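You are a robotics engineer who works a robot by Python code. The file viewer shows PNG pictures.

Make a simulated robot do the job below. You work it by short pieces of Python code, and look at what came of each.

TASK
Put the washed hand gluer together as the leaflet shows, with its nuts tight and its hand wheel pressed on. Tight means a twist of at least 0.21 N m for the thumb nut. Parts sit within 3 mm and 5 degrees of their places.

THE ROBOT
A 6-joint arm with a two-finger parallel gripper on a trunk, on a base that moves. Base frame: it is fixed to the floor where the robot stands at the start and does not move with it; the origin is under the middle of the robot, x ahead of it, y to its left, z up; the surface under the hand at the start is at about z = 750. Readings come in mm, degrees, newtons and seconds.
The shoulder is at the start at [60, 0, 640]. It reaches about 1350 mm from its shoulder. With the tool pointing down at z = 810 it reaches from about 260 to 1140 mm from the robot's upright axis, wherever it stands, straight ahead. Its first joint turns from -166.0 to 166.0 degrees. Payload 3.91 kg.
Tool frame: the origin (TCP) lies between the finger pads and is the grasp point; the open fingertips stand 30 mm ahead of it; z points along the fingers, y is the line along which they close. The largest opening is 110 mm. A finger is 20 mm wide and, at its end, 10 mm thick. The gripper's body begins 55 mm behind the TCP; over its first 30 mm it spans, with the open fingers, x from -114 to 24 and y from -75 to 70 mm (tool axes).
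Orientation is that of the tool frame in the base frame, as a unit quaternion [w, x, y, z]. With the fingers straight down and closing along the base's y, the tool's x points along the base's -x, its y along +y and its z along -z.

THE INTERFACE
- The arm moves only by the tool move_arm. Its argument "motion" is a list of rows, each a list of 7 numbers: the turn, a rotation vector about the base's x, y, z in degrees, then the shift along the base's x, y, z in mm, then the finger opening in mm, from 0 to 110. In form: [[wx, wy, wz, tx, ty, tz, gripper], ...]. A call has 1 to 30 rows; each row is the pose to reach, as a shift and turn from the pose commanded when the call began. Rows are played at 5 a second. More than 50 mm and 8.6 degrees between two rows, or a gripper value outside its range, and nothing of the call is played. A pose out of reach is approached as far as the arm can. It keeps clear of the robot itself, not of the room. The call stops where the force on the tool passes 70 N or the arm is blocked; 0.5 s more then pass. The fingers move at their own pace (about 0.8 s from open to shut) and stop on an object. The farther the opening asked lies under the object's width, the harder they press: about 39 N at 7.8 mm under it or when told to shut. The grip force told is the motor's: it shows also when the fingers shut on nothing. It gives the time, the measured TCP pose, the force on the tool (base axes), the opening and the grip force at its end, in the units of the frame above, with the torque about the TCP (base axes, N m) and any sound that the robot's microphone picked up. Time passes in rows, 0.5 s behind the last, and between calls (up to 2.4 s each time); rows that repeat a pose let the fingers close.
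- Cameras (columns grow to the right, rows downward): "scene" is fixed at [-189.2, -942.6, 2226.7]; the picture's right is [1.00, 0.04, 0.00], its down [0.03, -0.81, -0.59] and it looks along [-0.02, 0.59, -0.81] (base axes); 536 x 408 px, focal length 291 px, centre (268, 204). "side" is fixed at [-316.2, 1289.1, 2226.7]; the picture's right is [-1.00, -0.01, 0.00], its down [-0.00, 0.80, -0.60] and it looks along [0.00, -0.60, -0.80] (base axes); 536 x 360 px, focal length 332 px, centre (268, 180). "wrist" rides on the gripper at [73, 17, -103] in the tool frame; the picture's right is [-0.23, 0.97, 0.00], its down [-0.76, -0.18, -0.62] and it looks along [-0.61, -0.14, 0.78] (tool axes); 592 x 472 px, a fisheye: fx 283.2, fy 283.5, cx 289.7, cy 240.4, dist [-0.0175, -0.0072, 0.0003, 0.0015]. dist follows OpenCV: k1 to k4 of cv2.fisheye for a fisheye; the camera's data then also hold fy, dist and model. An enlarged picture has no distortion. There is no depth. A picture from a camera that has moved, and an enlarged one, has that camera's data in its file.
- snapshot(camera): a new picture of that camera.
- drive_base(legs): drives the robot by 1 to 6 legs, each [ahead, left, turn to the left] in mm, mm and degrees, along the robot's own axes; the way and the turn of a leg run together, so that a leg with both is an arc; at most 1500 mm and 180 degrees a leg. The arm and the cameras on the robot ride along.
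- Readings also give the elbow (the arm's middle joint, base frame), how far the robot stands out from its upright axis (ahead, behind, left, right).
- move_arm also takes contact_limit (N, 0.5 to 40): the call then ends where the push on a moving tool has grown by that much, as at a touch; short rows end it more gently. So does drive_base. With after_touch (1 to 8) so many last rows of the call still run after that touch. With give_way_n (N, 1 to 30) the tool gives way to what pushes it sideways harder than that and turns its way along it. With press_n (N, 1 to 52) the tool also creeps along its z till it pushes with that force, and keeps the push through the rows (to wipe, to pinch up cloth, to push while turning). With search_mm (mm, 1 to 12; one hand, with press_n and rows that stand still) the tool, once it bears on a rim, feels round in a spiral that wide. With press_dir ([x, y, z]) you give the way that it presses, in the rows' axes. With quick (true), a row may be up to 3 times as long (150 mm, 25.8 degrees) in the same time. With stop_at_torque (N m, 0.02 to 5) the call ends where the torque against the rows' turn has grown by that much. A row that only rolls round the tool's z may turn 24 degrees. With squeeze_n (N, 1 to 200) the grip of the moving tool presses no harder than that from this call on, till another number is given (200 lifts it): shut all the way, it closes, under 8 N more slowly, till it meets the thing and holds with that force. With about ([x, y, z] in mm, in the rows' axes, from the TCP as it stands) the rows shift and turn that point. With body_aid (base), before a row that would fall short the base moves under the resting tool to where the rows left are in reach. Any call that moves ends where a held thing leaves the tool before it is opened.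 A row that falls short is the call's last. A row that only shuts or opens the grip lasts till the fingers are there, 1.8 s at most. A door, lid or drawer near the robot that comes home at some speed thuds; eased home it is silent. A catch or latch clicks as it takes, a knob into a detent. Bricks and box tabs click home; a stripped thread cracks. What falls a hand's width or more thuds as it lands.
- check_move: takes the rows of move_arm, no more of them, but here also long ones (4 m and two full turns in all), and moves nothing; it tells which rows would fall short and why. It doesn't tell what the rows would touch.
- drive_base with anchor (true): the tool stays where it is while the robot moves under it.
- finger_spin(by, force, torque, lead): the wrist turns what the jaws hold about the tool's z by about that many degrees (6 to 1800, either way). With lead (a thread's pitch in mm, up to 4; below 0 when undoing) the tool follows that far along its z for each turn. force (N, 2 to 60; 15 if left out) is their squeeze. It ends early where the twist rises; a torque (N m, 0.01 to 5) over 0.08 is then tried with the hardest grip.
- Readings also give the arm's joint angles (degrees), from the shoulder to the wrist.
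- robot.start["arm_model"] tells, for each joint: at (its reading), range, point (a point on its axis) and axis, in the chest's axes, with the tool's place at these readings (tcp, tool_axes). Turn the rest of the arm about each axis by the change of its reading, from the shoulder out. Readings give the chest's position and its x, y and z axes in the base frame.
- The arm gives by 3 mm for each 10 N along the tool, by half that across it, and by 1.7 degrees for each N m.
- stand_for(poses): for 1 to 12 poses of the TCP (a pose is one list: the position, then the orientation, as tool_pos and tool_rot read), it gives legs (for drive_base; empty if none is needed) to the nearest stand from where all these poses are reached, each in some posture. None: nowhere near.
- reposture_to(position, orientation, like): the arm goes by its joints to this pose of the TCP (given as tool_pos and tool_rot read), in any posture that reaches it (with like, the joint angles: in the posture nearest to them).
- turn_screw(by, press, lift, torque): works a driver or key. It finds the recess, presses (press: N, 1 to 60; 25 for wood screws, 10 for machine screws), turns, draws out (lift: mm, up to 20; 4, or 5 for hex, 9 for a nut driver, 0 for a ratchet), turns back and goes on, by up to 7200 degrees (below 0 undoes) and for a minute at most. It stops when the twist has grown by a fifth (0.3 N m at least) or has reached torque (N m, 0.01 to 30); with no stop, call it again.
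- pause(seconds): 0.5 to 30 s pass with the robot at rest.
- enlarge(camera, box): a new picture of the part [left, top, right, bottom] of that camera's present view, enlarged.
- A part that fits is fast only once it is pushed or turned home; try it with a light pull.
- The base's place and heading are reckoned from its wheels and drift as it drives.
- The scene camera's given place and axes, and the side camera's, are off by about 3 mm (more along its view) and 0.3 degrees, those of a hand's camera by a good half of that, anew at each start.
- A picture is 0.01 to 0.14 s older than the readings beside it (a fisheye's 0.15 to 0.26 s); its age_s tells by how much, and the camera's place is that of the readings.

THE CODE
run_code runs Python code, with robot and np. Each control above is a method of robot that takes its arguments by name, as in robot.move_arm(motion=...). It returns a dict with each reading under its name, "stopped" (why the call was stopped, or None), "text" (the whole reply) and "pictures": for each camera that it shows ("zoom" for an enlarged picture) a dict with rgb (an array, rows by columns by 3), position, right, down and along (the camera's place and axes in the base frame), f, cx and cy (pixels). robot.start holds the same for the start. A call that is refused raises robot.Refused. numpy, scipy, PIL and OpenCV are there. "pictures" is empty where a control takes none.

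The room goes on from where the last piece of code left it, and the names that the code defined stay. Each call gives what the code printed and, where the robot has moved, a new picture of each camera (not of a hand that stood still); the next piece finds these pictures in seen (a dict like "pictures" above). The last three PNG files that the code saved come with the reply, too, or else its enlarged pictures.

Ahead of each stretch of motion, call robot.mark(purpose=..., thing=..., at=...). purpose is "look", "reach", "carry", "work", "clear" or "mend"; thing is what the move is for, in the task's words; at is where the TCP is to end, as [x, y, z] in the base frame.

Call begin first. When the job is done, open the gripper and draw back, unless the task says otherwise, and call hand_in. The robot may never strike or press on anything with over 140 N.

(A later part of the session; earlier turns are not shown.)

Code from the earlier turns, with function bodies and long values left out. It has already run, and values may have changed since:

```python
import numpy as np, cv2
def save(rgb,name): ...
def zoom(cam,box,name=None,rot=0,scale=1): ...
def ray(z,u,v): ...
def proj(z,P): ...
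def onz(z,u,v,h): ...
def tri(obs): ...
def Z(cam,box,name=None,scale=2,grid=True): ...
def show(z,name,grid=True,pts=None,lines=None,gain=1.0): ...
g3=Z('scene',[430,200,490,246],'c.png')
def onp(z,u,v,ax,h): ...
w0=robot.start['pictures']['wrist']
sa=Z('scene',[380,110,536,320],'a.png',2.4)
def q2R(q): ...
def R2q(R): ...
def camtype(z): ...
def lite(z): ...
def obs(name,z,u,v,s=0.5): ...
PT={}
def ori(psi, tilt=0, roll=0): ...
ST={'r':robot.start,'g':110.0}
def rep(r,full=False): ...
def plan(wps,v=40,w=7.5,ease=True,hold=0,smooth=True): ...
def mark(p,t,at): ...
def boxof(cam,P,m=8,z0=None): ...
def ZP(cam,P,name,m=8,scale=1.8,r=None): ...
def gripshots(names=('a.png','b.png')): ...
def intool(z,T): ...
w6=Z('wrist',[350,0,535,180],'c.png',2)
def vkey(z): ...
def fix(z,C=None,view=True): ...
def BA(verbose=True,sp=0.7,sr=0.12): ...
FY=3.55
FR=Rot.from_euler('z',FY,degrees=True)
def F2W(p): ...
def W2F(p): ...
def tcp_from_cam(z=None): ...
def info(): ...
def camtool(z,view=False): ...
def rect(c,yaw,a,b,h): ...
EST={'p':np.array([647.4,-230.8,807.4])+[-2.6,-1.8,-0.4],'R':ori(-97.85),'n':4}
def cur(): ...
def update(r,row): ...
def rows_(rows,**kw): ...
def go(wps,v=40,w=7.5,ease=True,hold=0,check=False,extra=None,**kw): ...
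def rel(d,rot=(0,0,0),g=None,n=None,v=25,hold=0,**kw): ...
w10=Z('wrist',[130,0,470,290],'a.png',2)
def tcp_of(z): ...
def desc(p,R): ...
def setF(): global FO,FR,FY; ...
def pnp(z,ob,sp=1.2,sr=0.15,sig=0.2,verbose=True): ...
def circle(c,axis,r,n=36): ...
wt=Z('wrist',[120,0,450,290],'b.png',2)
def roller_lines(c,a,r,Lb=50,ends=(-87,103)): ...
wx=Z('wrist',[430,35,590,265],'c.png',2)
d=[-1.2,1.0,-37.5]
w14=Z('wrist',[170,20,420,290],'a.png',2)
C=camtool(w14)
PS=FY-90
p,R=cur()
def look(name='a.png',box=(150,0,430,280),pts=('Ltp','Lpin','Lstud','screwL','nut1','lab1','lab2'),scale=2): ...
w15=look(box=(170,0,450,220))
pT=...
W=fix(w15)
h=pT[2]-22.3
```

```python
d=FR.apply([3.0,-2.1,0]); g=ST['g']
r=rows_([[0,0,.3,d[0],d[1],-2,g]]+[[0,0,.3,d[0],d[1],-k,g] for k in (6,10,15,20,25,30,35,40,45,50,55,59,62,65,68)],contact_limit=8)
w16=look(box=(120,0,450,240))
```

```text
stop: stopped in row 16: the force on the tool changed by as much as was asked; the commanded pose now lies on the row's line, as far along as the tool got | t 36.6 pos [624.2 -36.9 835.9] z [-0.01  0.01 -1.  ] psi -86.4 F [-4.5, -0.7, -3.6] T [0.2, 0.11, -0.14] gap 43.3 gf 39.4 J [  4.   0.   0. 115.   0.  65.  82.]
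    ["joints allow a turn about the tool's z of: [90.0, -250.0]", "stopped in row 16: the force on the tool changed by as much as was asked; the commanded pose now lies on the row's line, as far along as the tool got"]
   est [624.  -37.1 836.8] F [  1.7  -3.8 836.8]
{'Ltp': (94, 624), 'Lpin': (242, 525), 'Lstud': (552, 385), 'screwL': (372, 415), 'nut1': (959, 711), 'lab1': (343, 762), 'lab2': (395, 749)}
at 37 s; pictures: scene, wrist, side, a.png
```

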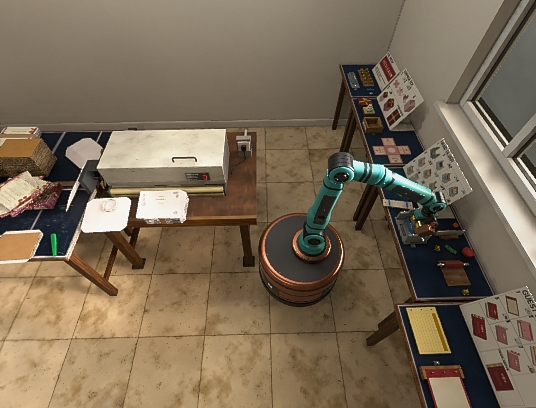

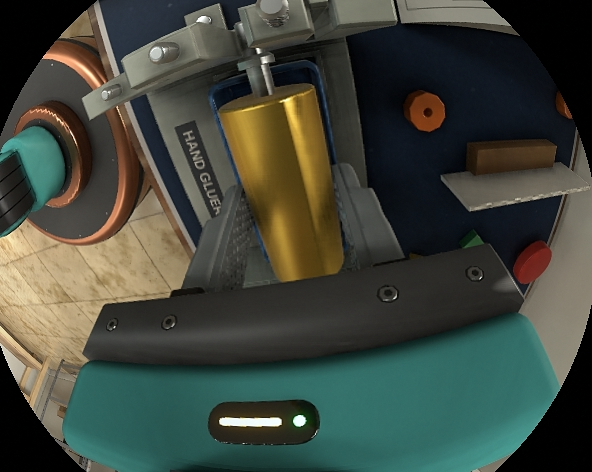

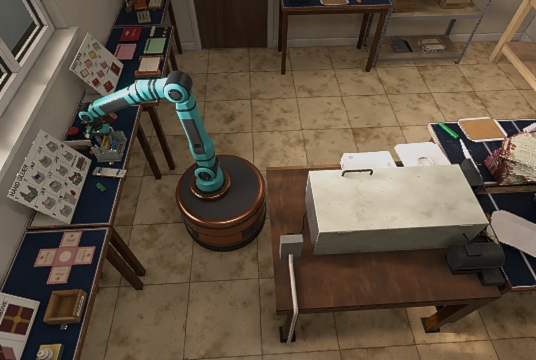

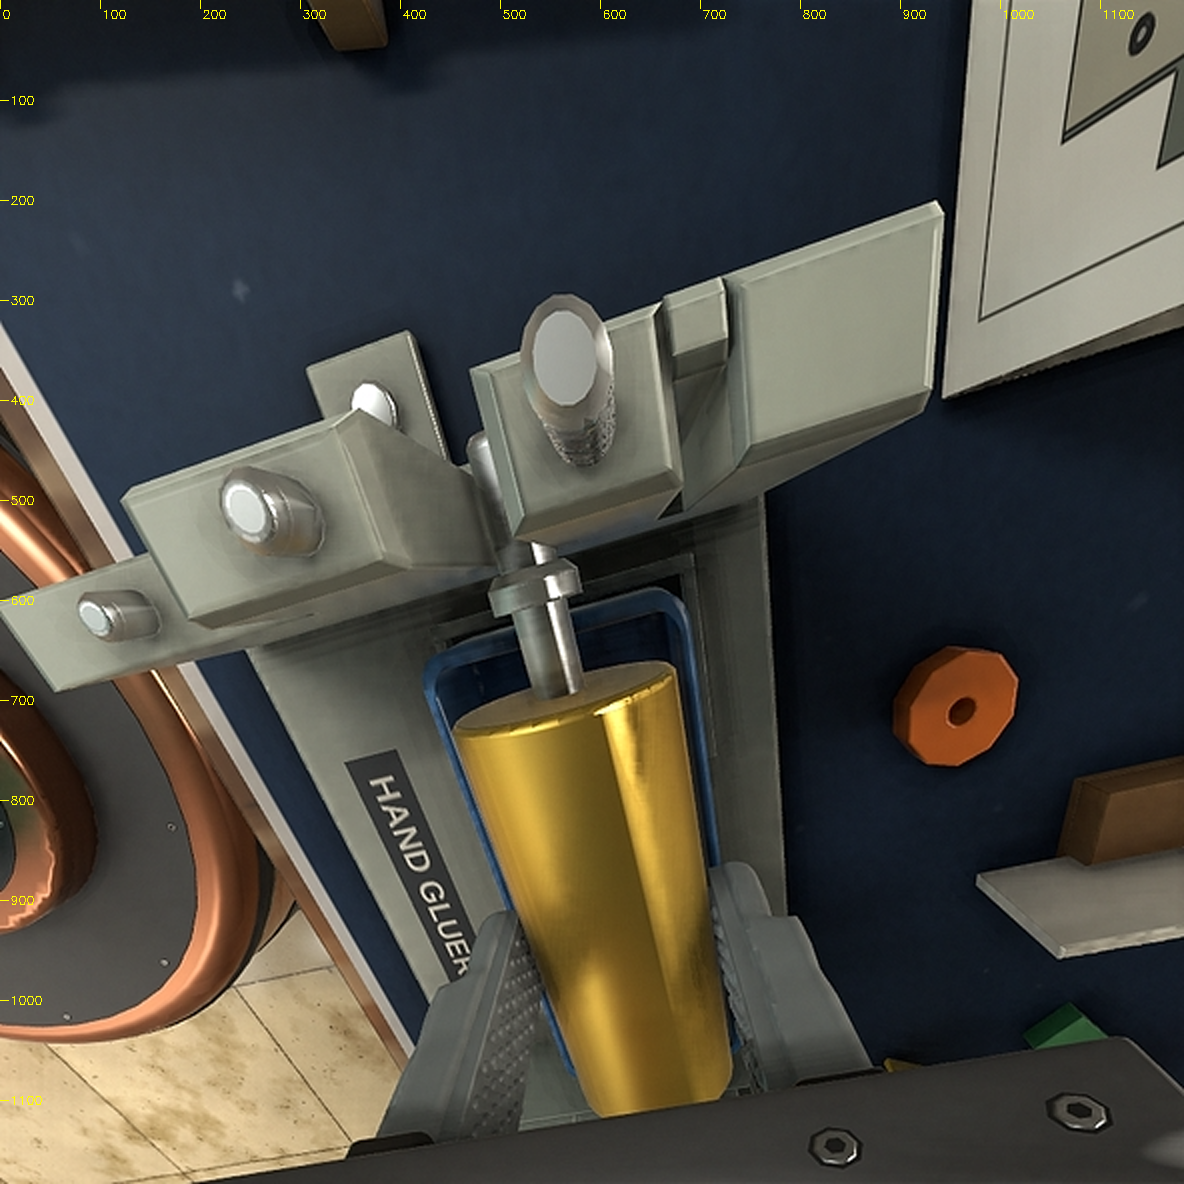

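```python
pT,RT=pnp(w16,{'Ltp':(93,615),'Lpin':(245,509),'Lstud':(565,358),'nut1':(962,709),'lab1':(345,761),'lab2':(397,749)},sp=1.5,sr=0.2)
pnp(wt,{'Ltp':(366,562),'Lpin':(496,523),'Lstud':(632,482),'screwL':(479,426),'nut1':(866,619),'lab1':(442,657),'lab2':(478,649),'lab3':(538,827),'lab4':(507,833),'cap2a':(979,883),'cap2b':(1011,909)},sp=1.5,sr=0.2)
pnp(wx,{'cap2a':(622,884),'cap2b':(536,951),'redA':(326,521)},sp=1.5,sr=0.2)
G3,W6,WT,WX,W15,W16,W10=[fix(z) for z in (g3,w6,wt,wx,w15,w16,w10)]
print('top near',*tri([(G3,146,550),(W6,198,800),(WT,935,783),(W15,909,943),(W16,1060,953)]))
print('bottom near +y',*tri([(WT,890,740),(W15,844,880),(W16,977,874),(W10,877,850),(W6,148,786)]))
print('top far',*tri([(G3,619,542),(W6,696,730),(WX,846,1145)]))
print('bottom far -y',*tri([(G3,547,623),(WX,719,1078)]))
print('stand top near +y',*tri([(WT,972,667),(W15,962,792),(W16,1113,787),(W6,254,688)]))
print('table',onz(W15,925,860,752),onz(W15,934,783,752))
```

```text
pnp res [0.24 0.02 0.07 0.1  0.16 0.24] corr [-0.91  1.    1.04  0.31  0.04  0.06] 
   W [622.9 -38.1 837.2] F [  0.5  -4.7 837.2] zF(deg) [-0.1   0.67] psiF -89.90
pnp res [0.53 0.06 0.21 0.17 0.4  0.34 0.58 0.43 0.5  0.13 0.26] corr [-0.92 -0.7   0.82  0.16  0.08  0.03] 
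   W [617.8 -29.6 927.4] F [ -4.    4.1 927.4] zF(deg) [ 0.15 -0.23] psiF -89.92
pnp res [0.11 0.06 0.07] corr [ 2.28  0.58  0.06 -0.04  0.21 -0.03] 
   W [ 779.7 -329.3  843.1] F [ 139.2 -305.   843.1] zF(deg) [-0.26  0.36] psiF 0.08
top near [735.46 -65.11 807.02] [0.44 0.46 0.86 0.34 1.09]
bottom near +y [736.35 -64.36 757.71] [0.29 0.22 0.61 0.31 0.18]
top far [887.33 -55.83 806.47] [0.48 0.25 0.42]
bottom far -y [887.89 -58.92 761.09] [0.03 0.03]
stand top near +y [763.72 -38.92 765.51] [2.22 1.33 0.58 0.53]
table [764.77 -64.53 752.  ] [762.73 -40.38 752.  ]
at 37 s; pictures: none, as the robot has not moved
```

```python
c1=Z('scene',[290,0,470,135],'a.png',2.2)
c2=Z('side',[0,220,120,360],'b.png',2.4)
show(dict(w0,rgb=cv2.resize(w0['rgb'],None,fx=2,fy=2,interpolation=cv2.INTER_CUBIC)),'c.png')
```

```text
at 37 s; pictures: a.png, b.png, c.png
```

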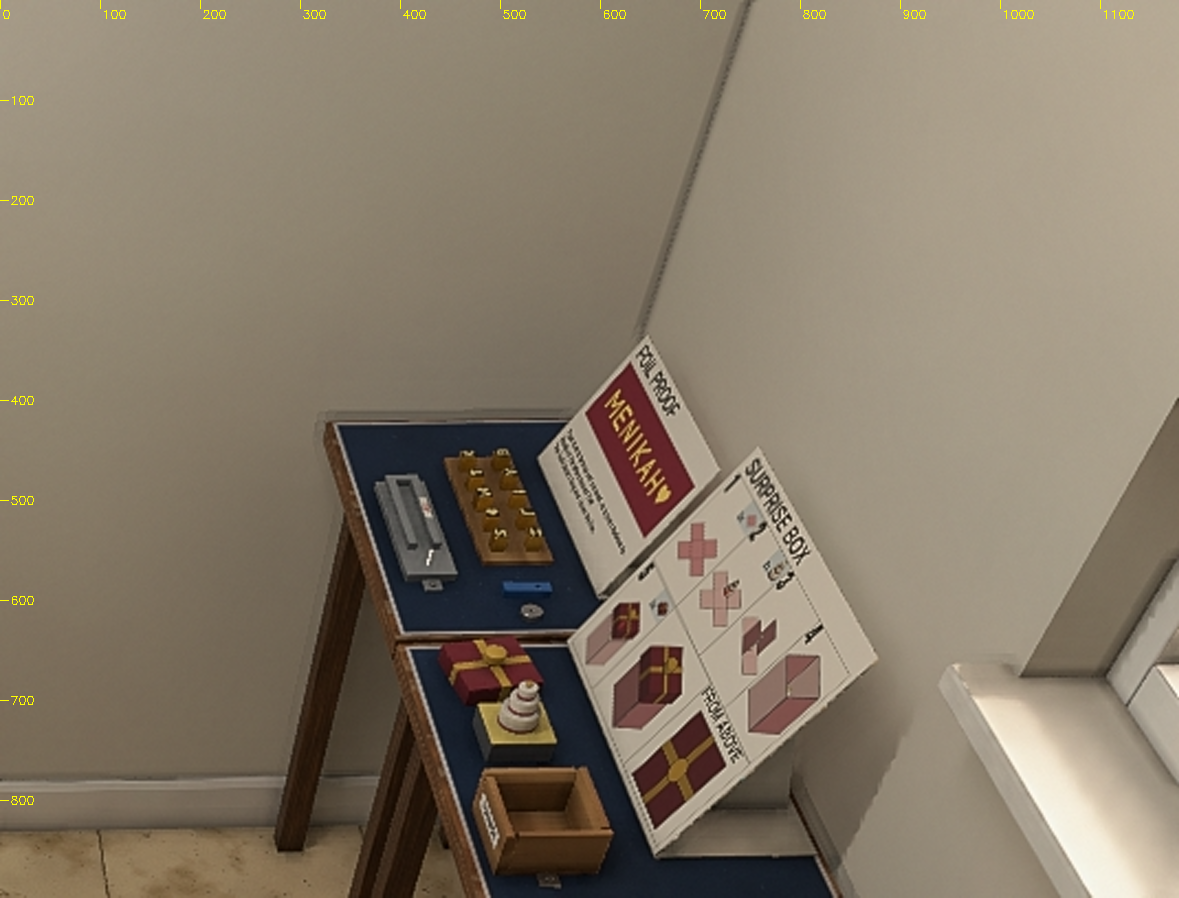

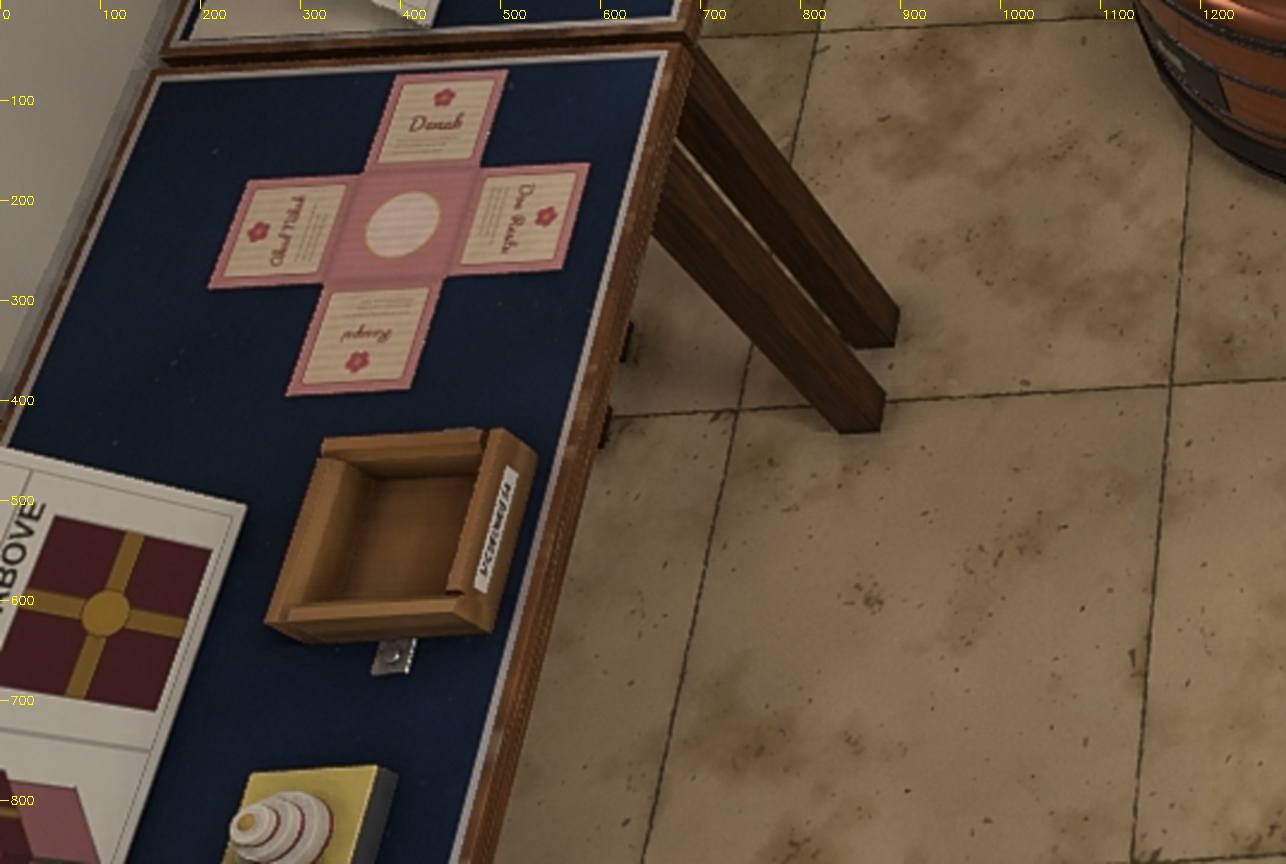

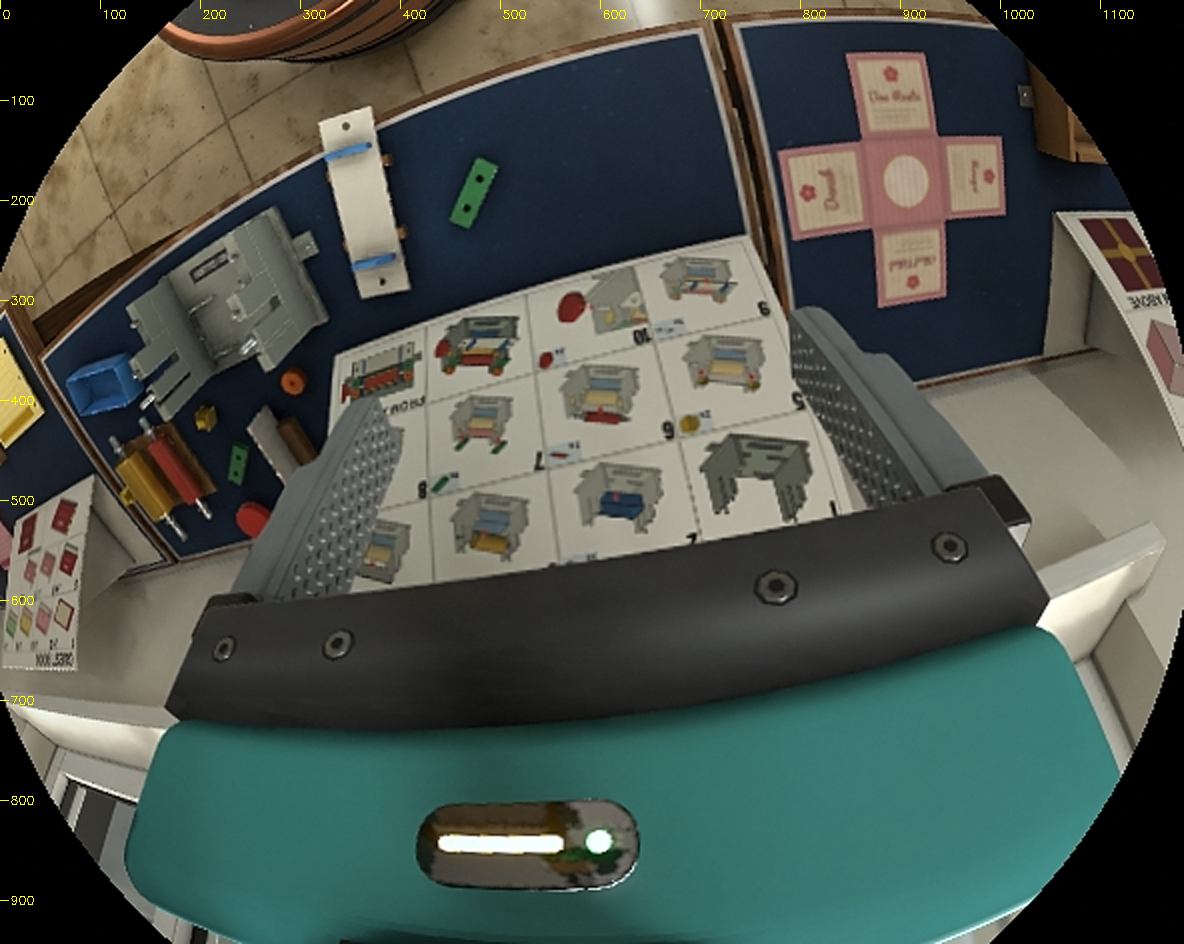

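```python
C1=fix(c1); W0=fix(w0)
for nm,a,b in [('sill top front',(953,664),(583,270)),('sill bottom front',(939,688),(575,261)),('reveal',(1020,675),(546,326))]:
    P,e=tri([(C1,*a),(W0,*b)]); print(nm,P,W2F(P),e)
b1=onz(C1,0,830,0);b2=onz(C1,270,828,0); print('back wall',W2F(b1),W2F(b2))
yb=W2F(b1)[1]+15
o,d=ray(C1,700,150); oF=W2F(o); dF=FR.inv().apply(d); print('corner',oF+dF*(yb-oF[1])/dF[1])
print('table far edge',W2F(onz(fix(sa),1095,868,751)), 'nut2',W2F(PT['nut2']))
```

```text
sill top front [ 840.36  765.11 1078.58] [ 266.91  783.64 1078.58] [0.93 0.93]
sill bottom front [ 828.95  747.04 1062.67] [ 254.42  766.31 1062.67] [0.31 0.31]
reveal [ 832.19  624.   1147.99] [ 250.1   643.3  1147.99] [13.43 13.43]
back wall [-550.97 1872.04    0.  ] [ -66.84 1866.67    0.  ]
corner [ 317.36 1887.04 1101.28]
table far edge [ 299.91 -393.74  751.  ] nut2 [261.27  25.38 766.76]
at 37 s; pictures: none, as the robot has not moved
```

```python
EST.update(p=np.array([623.4,-37.6,837.0]),R=ori(-86.4),n=2)
mark('clear','glue roller',F2W([0,-3,925]))
rows_([[0,0,0,-.5,0,0,54],[0,0,0,-.5,0,0,54],[0,0,0,-.5,0,15,54],[0,0,0,0,0,50,54],[0,0,0,8,0,84,54]])
wr=look('b.png',box=(150,0,450,290))
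mark('reach','blade',[804,-61.7,820.3])
go([((690,-48,922),ori(-50,5),44),((770,-59,885),ori(-5,12),32),((800,-62,856),ori(3.4,12),28),((804,-61.7,846),None,28)],v=[40,40,25,15])
w17=look(box=(170,20,430,290),pts=('nut1','nut2','cap2a','cap2b'))
```

```text
stop: None | t 38.9 pos [629.3 -38.8 922.7] z [ 0.  0. -1.] psi -86.4 F [-0.7, -0.5, 0.3] T [0.0, 0.01, 0.0] gap 54.0 gf 0.0 J [  4.  -2.   0. 107.   0.  74.  82.]
    ["joints allow a turn about the tool's z of: [90.0, -250.0]"]
   meas-est [-1.3 -1.5  2.6] [ 0.34 -0.05  0.05]
   est [631.  -38.1 921.9] F [  8.6  -5.2 921.9]
{'Ltp': (170, 509), 'Lpin': (308, 450), 'Lstud': (463, 394), 'screwL': (325, 361), 'nut1': (784, 591), 'lab1': (288, 636), 'lab2': (332, 625)}
stop: None | t 43.2 pos [805.4 -61.  845.1] z [ 0.2   0.01 -0.98] psi 3.8 F [-0.1, 0.0, 1.3] T [-0.02, 0.02, -0.01] gap 28.1 gf 0.2 J [  5.  13.   0.  99.   2.  56. -10.]
    ["joints allow a turn about the tool's z of: [180.0, -160.0]"]
   meas-est [ 1.7  0.8 -0.1] [-0.04  0.22  0.35]
   est [804.4 -61.5 846. ] F [180.3 -39.2 846. ]
{'nut1': (796, -76), 'nut2': (829, 893), 'cap2a': (85, 655), 'cap2b': (50, 760)}
at 43 s; pictures: scene, wrist, side, b.png, a.png
```

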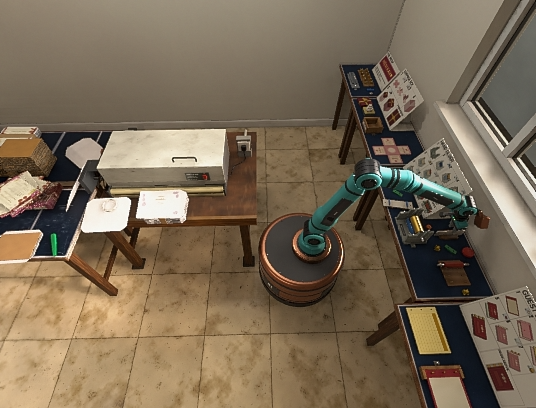

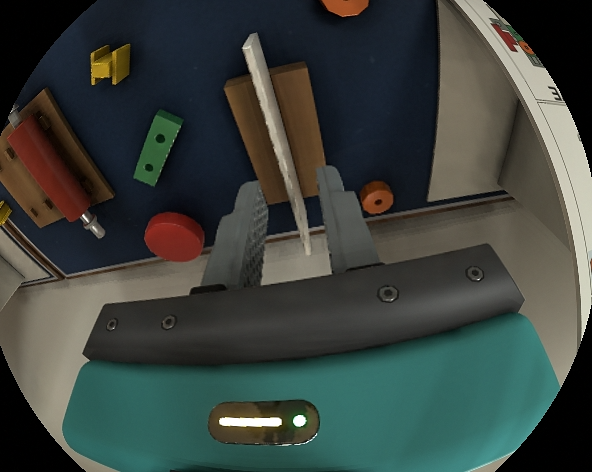

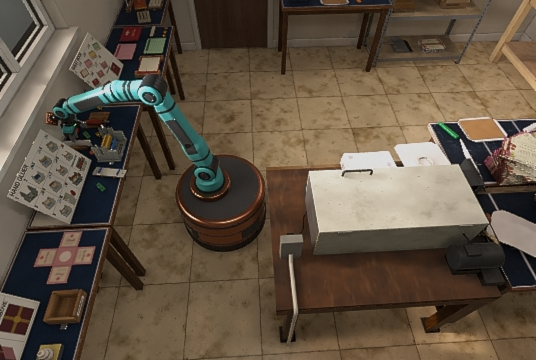

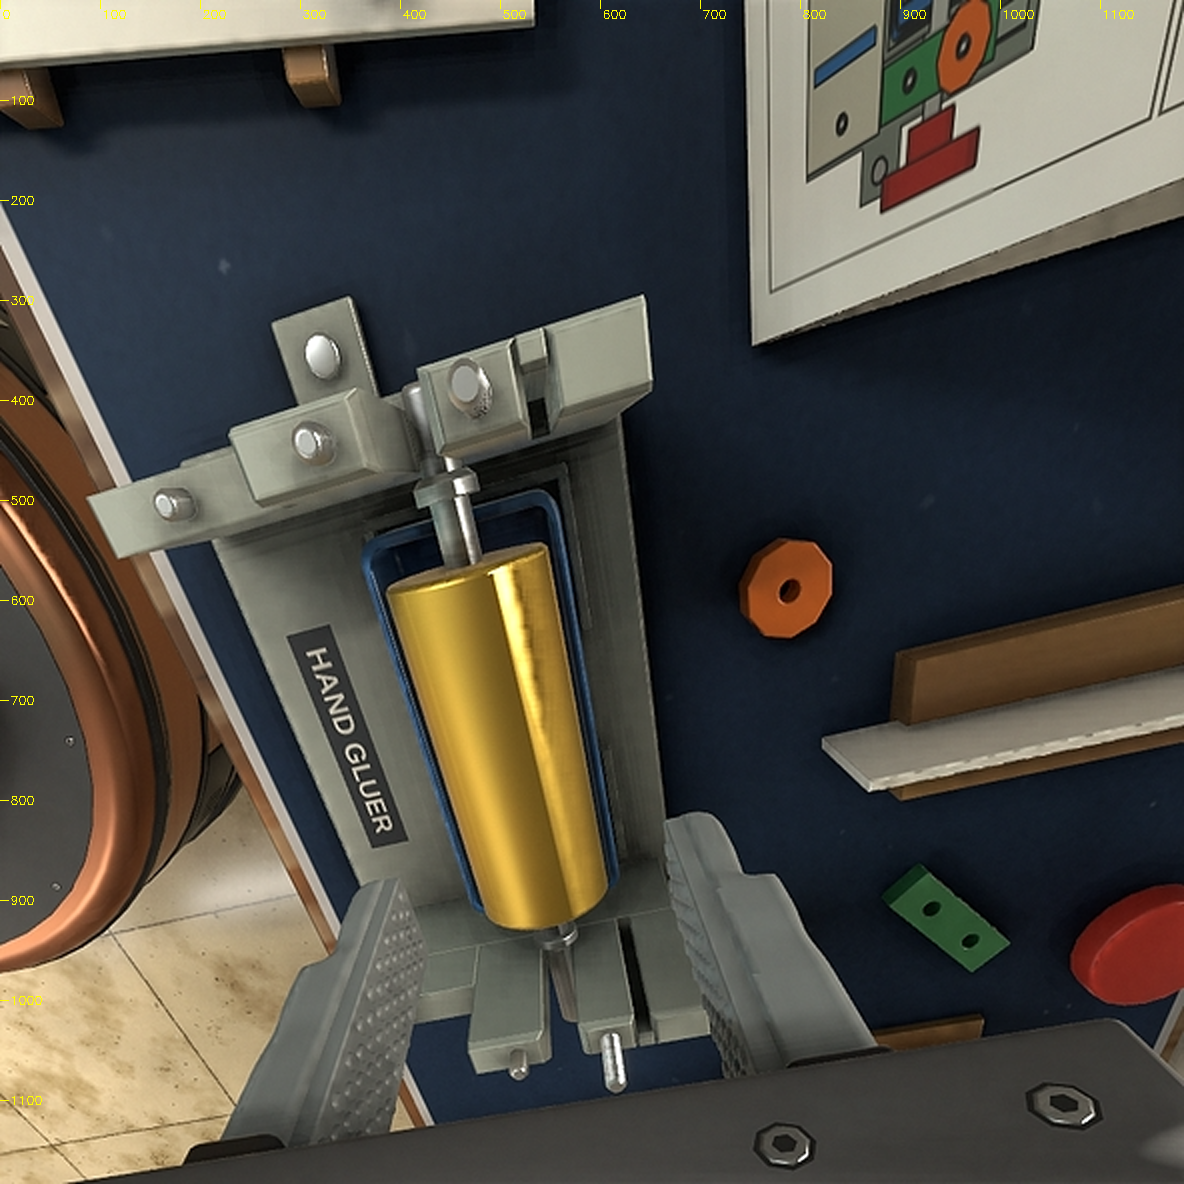

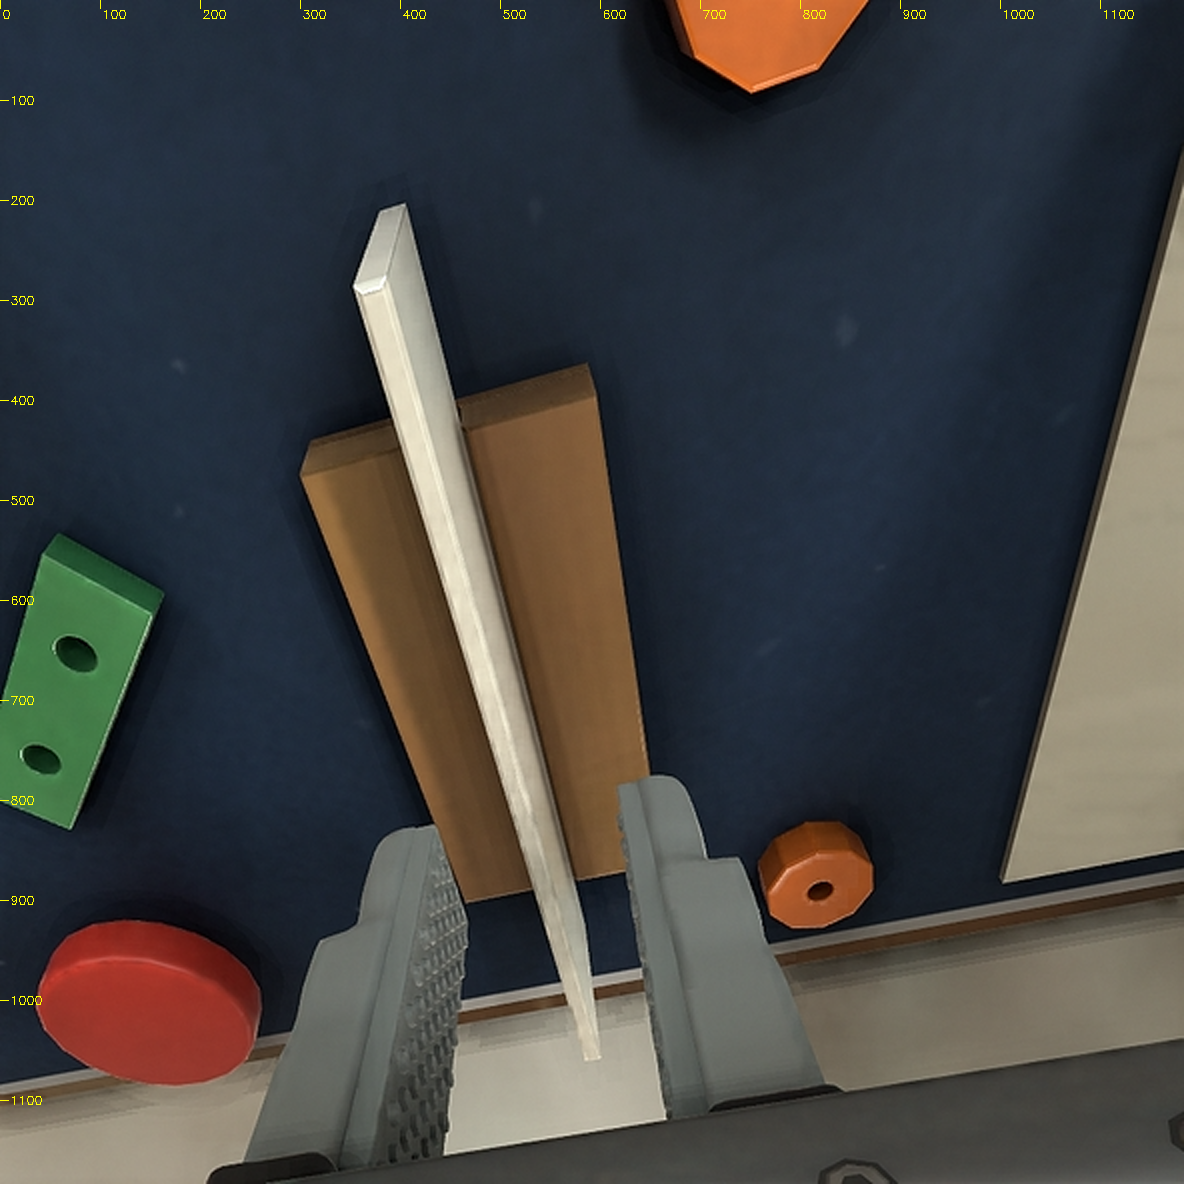

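```python
pT,RT=pnp(w17,{'nut2':(820,890),'cap2a':(76,653),'cap2b':(41,759)},sp=1.5,sr=0.2)
W=fix(w17)
for nm,u,v,h in [('top near -y',354,287,806.5),('top near +y',387,279,806.5),('top far',592,1059,806.5),('bottom near -y',379,210,757.7),('bottom near +y',406,203,757.7)]:
    P=onz(W,u,v,h); print(nm,P.round(1),'tool',RT.inv().apply(P-pT).round(1))
wq=Z('wrist',[70,25,215,275],'a.png',2)
wn=Z('wrist',[350,170,405,225],'b.png',1.5)
gripshots(('c.png','d.png'))[0];
```

```text
pnp res [0.05 0.09 0.1 ] corr [ 1.53  0.52 -0.58 -0.03  0.15  0.1 ] 
   W [806.1 -59.  847.7] F [182.2 -36.8 847.7] zF(deg) [11.72  0.2 ] psiF 0.23
top near -y [736.1 -67.4 806.5] tool [77.3 -4.  25.9]
top near +y [736.1 -63.6 806.5] tool [77.2 -0.1 25.9]
top far [887.5 -56.4 806.5] tool [-71.2  -2.8  56.9]
bottom near -y [736.2 -67.7 757.7] tool [87.2 -4.4 73.7]
bottom near +y [736.1 -63.5 757.7] tool [87.1 -0.2 73.7]
at 43 s; pictures: b.png, c.png, d.png
```

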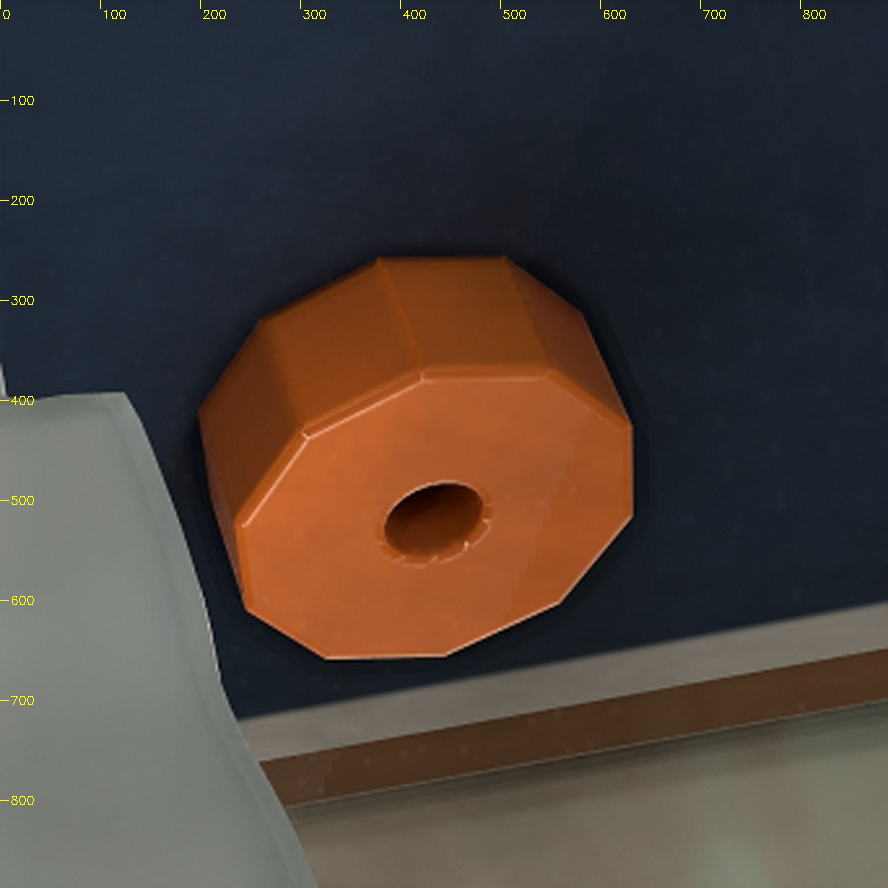

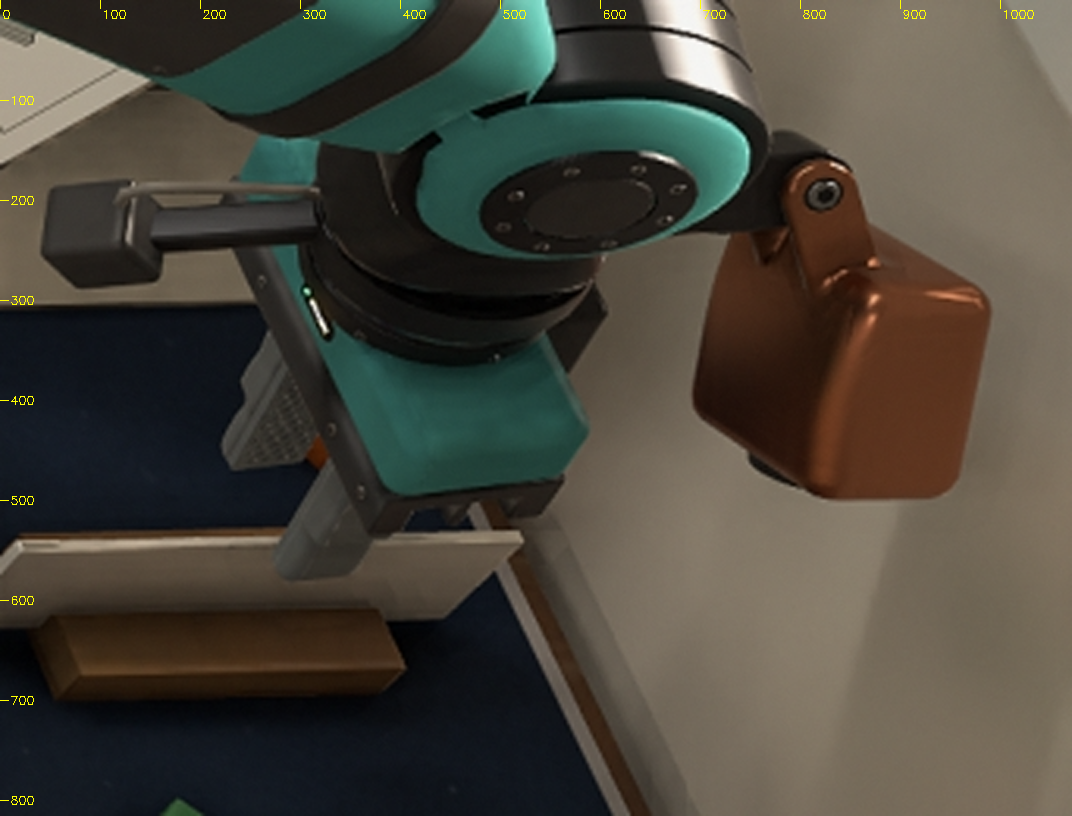

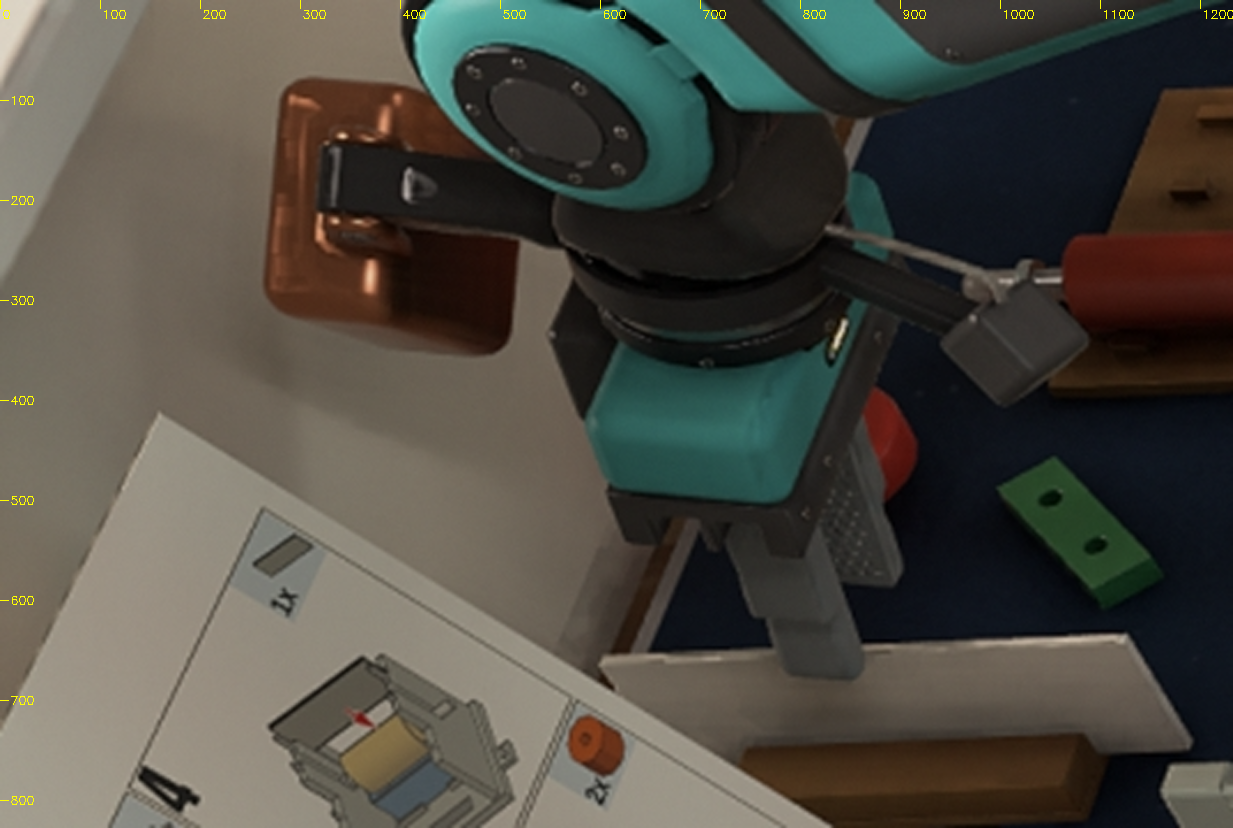

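```python
d=[-1.0,-1.9,-26.5]
rows_([[0,0,-.15,-.5,-1,-13,24],[0,0,-.25,*d,16],[0,0,-.25,*d,12],[0,0,-.25,*d,0],[0,0,-.25,*d,0]],squeeze_n=35)
w18=look(box=(190,20,400,290),pts=('nut2',))
```

```text
stop: None | t 44.8 pos [804.2 -63.7 819.3] z [ 0.21  0.01 -0.98] psi 3.2 F [0.0, 0.0, 0.4] T [0.03, -0.05, 0.0] gap 2.9 gf 38.5 J [  5.  14.   0. 101.   2.  54. -10.]
    ['mean force: [0.19, 0.2, 0.14]', "joints allow a turn about the tool's z of: [180.0, -160.0]"]
   meas-est [ 0.9 -0.4 -0.2] [ 0.17  0.11 -0.04]
   est [803.6 -63.5 819.4] F [179.4 -41.1 819.4]
{'nut2': (924, 964)}
at 45 s; pictures: scene, wrist, side, a.png
```

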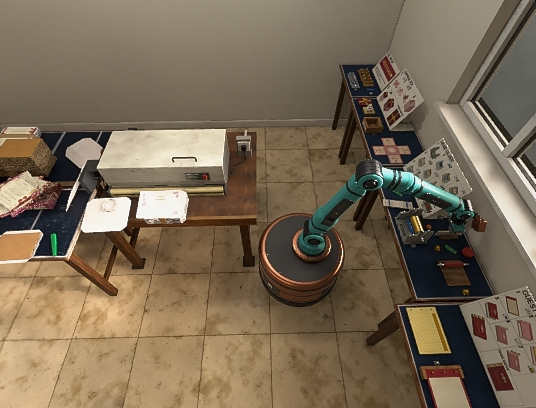

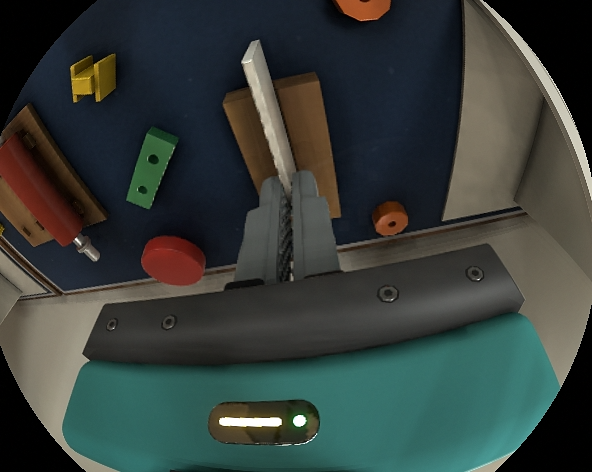

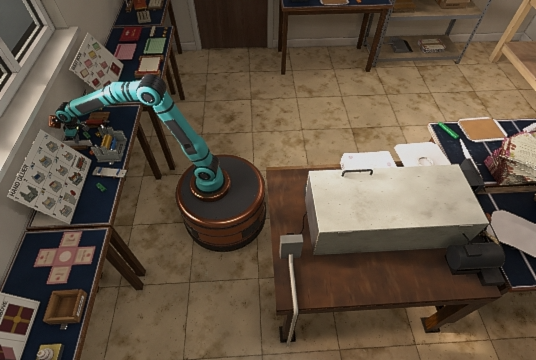

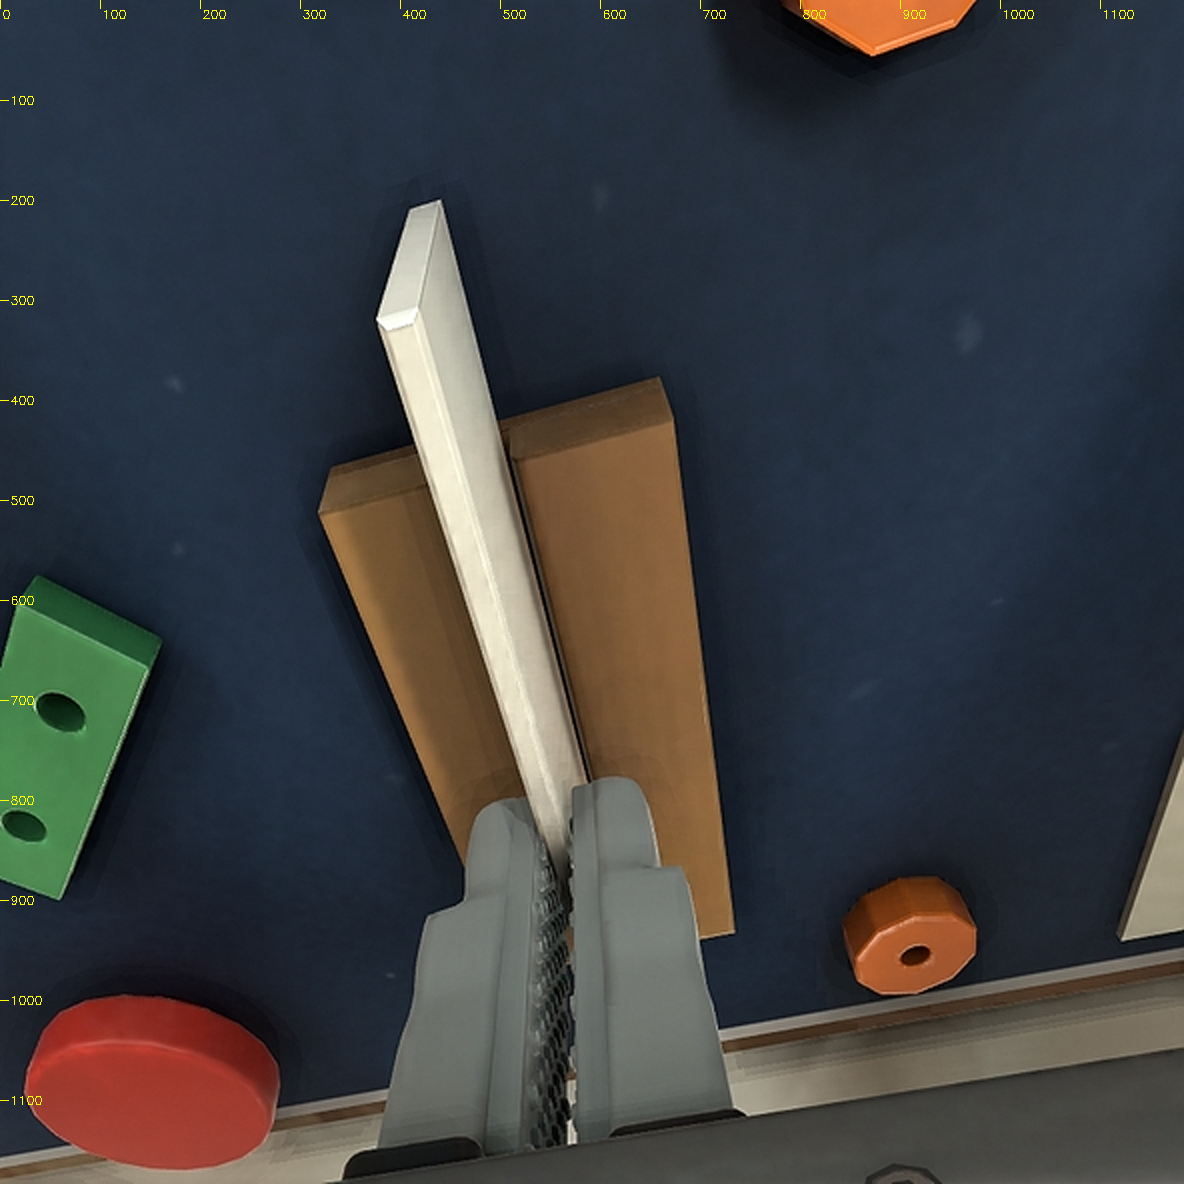

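```python
pT,RT=pnp(w18,{'nut2':(915,955),'cap2a':(60,712),'cap2b':(24,825)},sp=1.5,sr=0.2)
W=fix(w18); BL={}
for nm,u,v,h in [('tn-',377,319,806.0),('tn+',418,308,806.0),('bn-',410,208,757.7),('bn+',441,200,757.7),('m-',524,796,806),('m+',568,800,806)]:
    P=onz(W,u,v,h); BL[nm]=RT.inv().apply(P-pT); print(nm,P.round(1),'tool',BL[nm].round(1))
cb=np.array([811.8,-61.0,757.7]); cb_t=RT.inv().apply(cb-pT); cb_t[1]=-0.5; print(cb_t)
PS=FY-90; Rb=ori(PS,12)
def tcp_for(Pw,pt,R): return np.array(Pw)-R.apply(pt)
pf=tcp_for(F2W([25.8,0,808]),cb_t,Rb); print(pf,W2F(pf))
mark('carry','blade',pf)
p,R=cur()
hov=lambda z: tcp_for(F2W([25.8,0,z]),cb_t,Rb)
go([((p[0],p[1],850),None,None),((780,-62,905),ori(-12,12),None),((715,-48,960),ori(-55,12),None),(hov(900)+[4,0,0],Rb,None),(hov(885),None,None),(hov(870),None,None)],v=[20,35,35,35,15,12])
w19=look(box=(170,0,450,220))
```

```text
pnp res [0.02 0.08 0.12] corr [ 1.38  1.9  -0.51 -0.12  0.1  -0.09] 
   W [805.6 -62.6 821.3] F [181.5 -40.4 821.3] zF(deg) [11.77  0.13] psiF -0.23
tn- [736.4 -68.4 806. ] tool [71.1 -1.8  0.7]
tn+ [736.2 -64.6 806. ] tool [71.1  2.   0.8]
bn- [736.7 -68.2 757.7] tool [80.7 -1.8 48.1]
bn+ [736.6 -64.3 757.7] tool [80.6  2.1 48.1]
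m- [790.3 -65.8 806. ] tool [18.3 -2.3 11.8]
m+ [792.1 -60.1 806. ] tool [16.2  3.2 12.3]
[ 6.95 -0.5  63.56]
[647.89 -25.42 871.62] [ 26.3    6.42 871.62]
stop: None | t 48.6 pos [648.4 -23.2 933.9] z [ 0.01 -0.21 -0.98] psi -86.6 F [0.8, 0.0, -0.5] T [0.02, -0.01, -0.02] gap 2.8 gf 39.0 J [ -2.  -0.   0. 105. -13.  75.  92.]
    ["joints allow a turn about the tool's z of: [80.0, -260.0]"]
   meas-est [0.9 1.2 1. ] [-0.04  0.04 -0.01]
   est [648.1 -25.2 933.8] F [ 26.5   6.6 933.8]
{'Ltp': (-36, 595), 'Lpin': (114, 582), 'Lstud': (277, 548), 'screwL': (119, 329), 'nut1': (679, 615), 'lab1': (117, 671), 'lab2': (166, 658)}
at 49 s; pictures: scene, wrist, side, a.png
```

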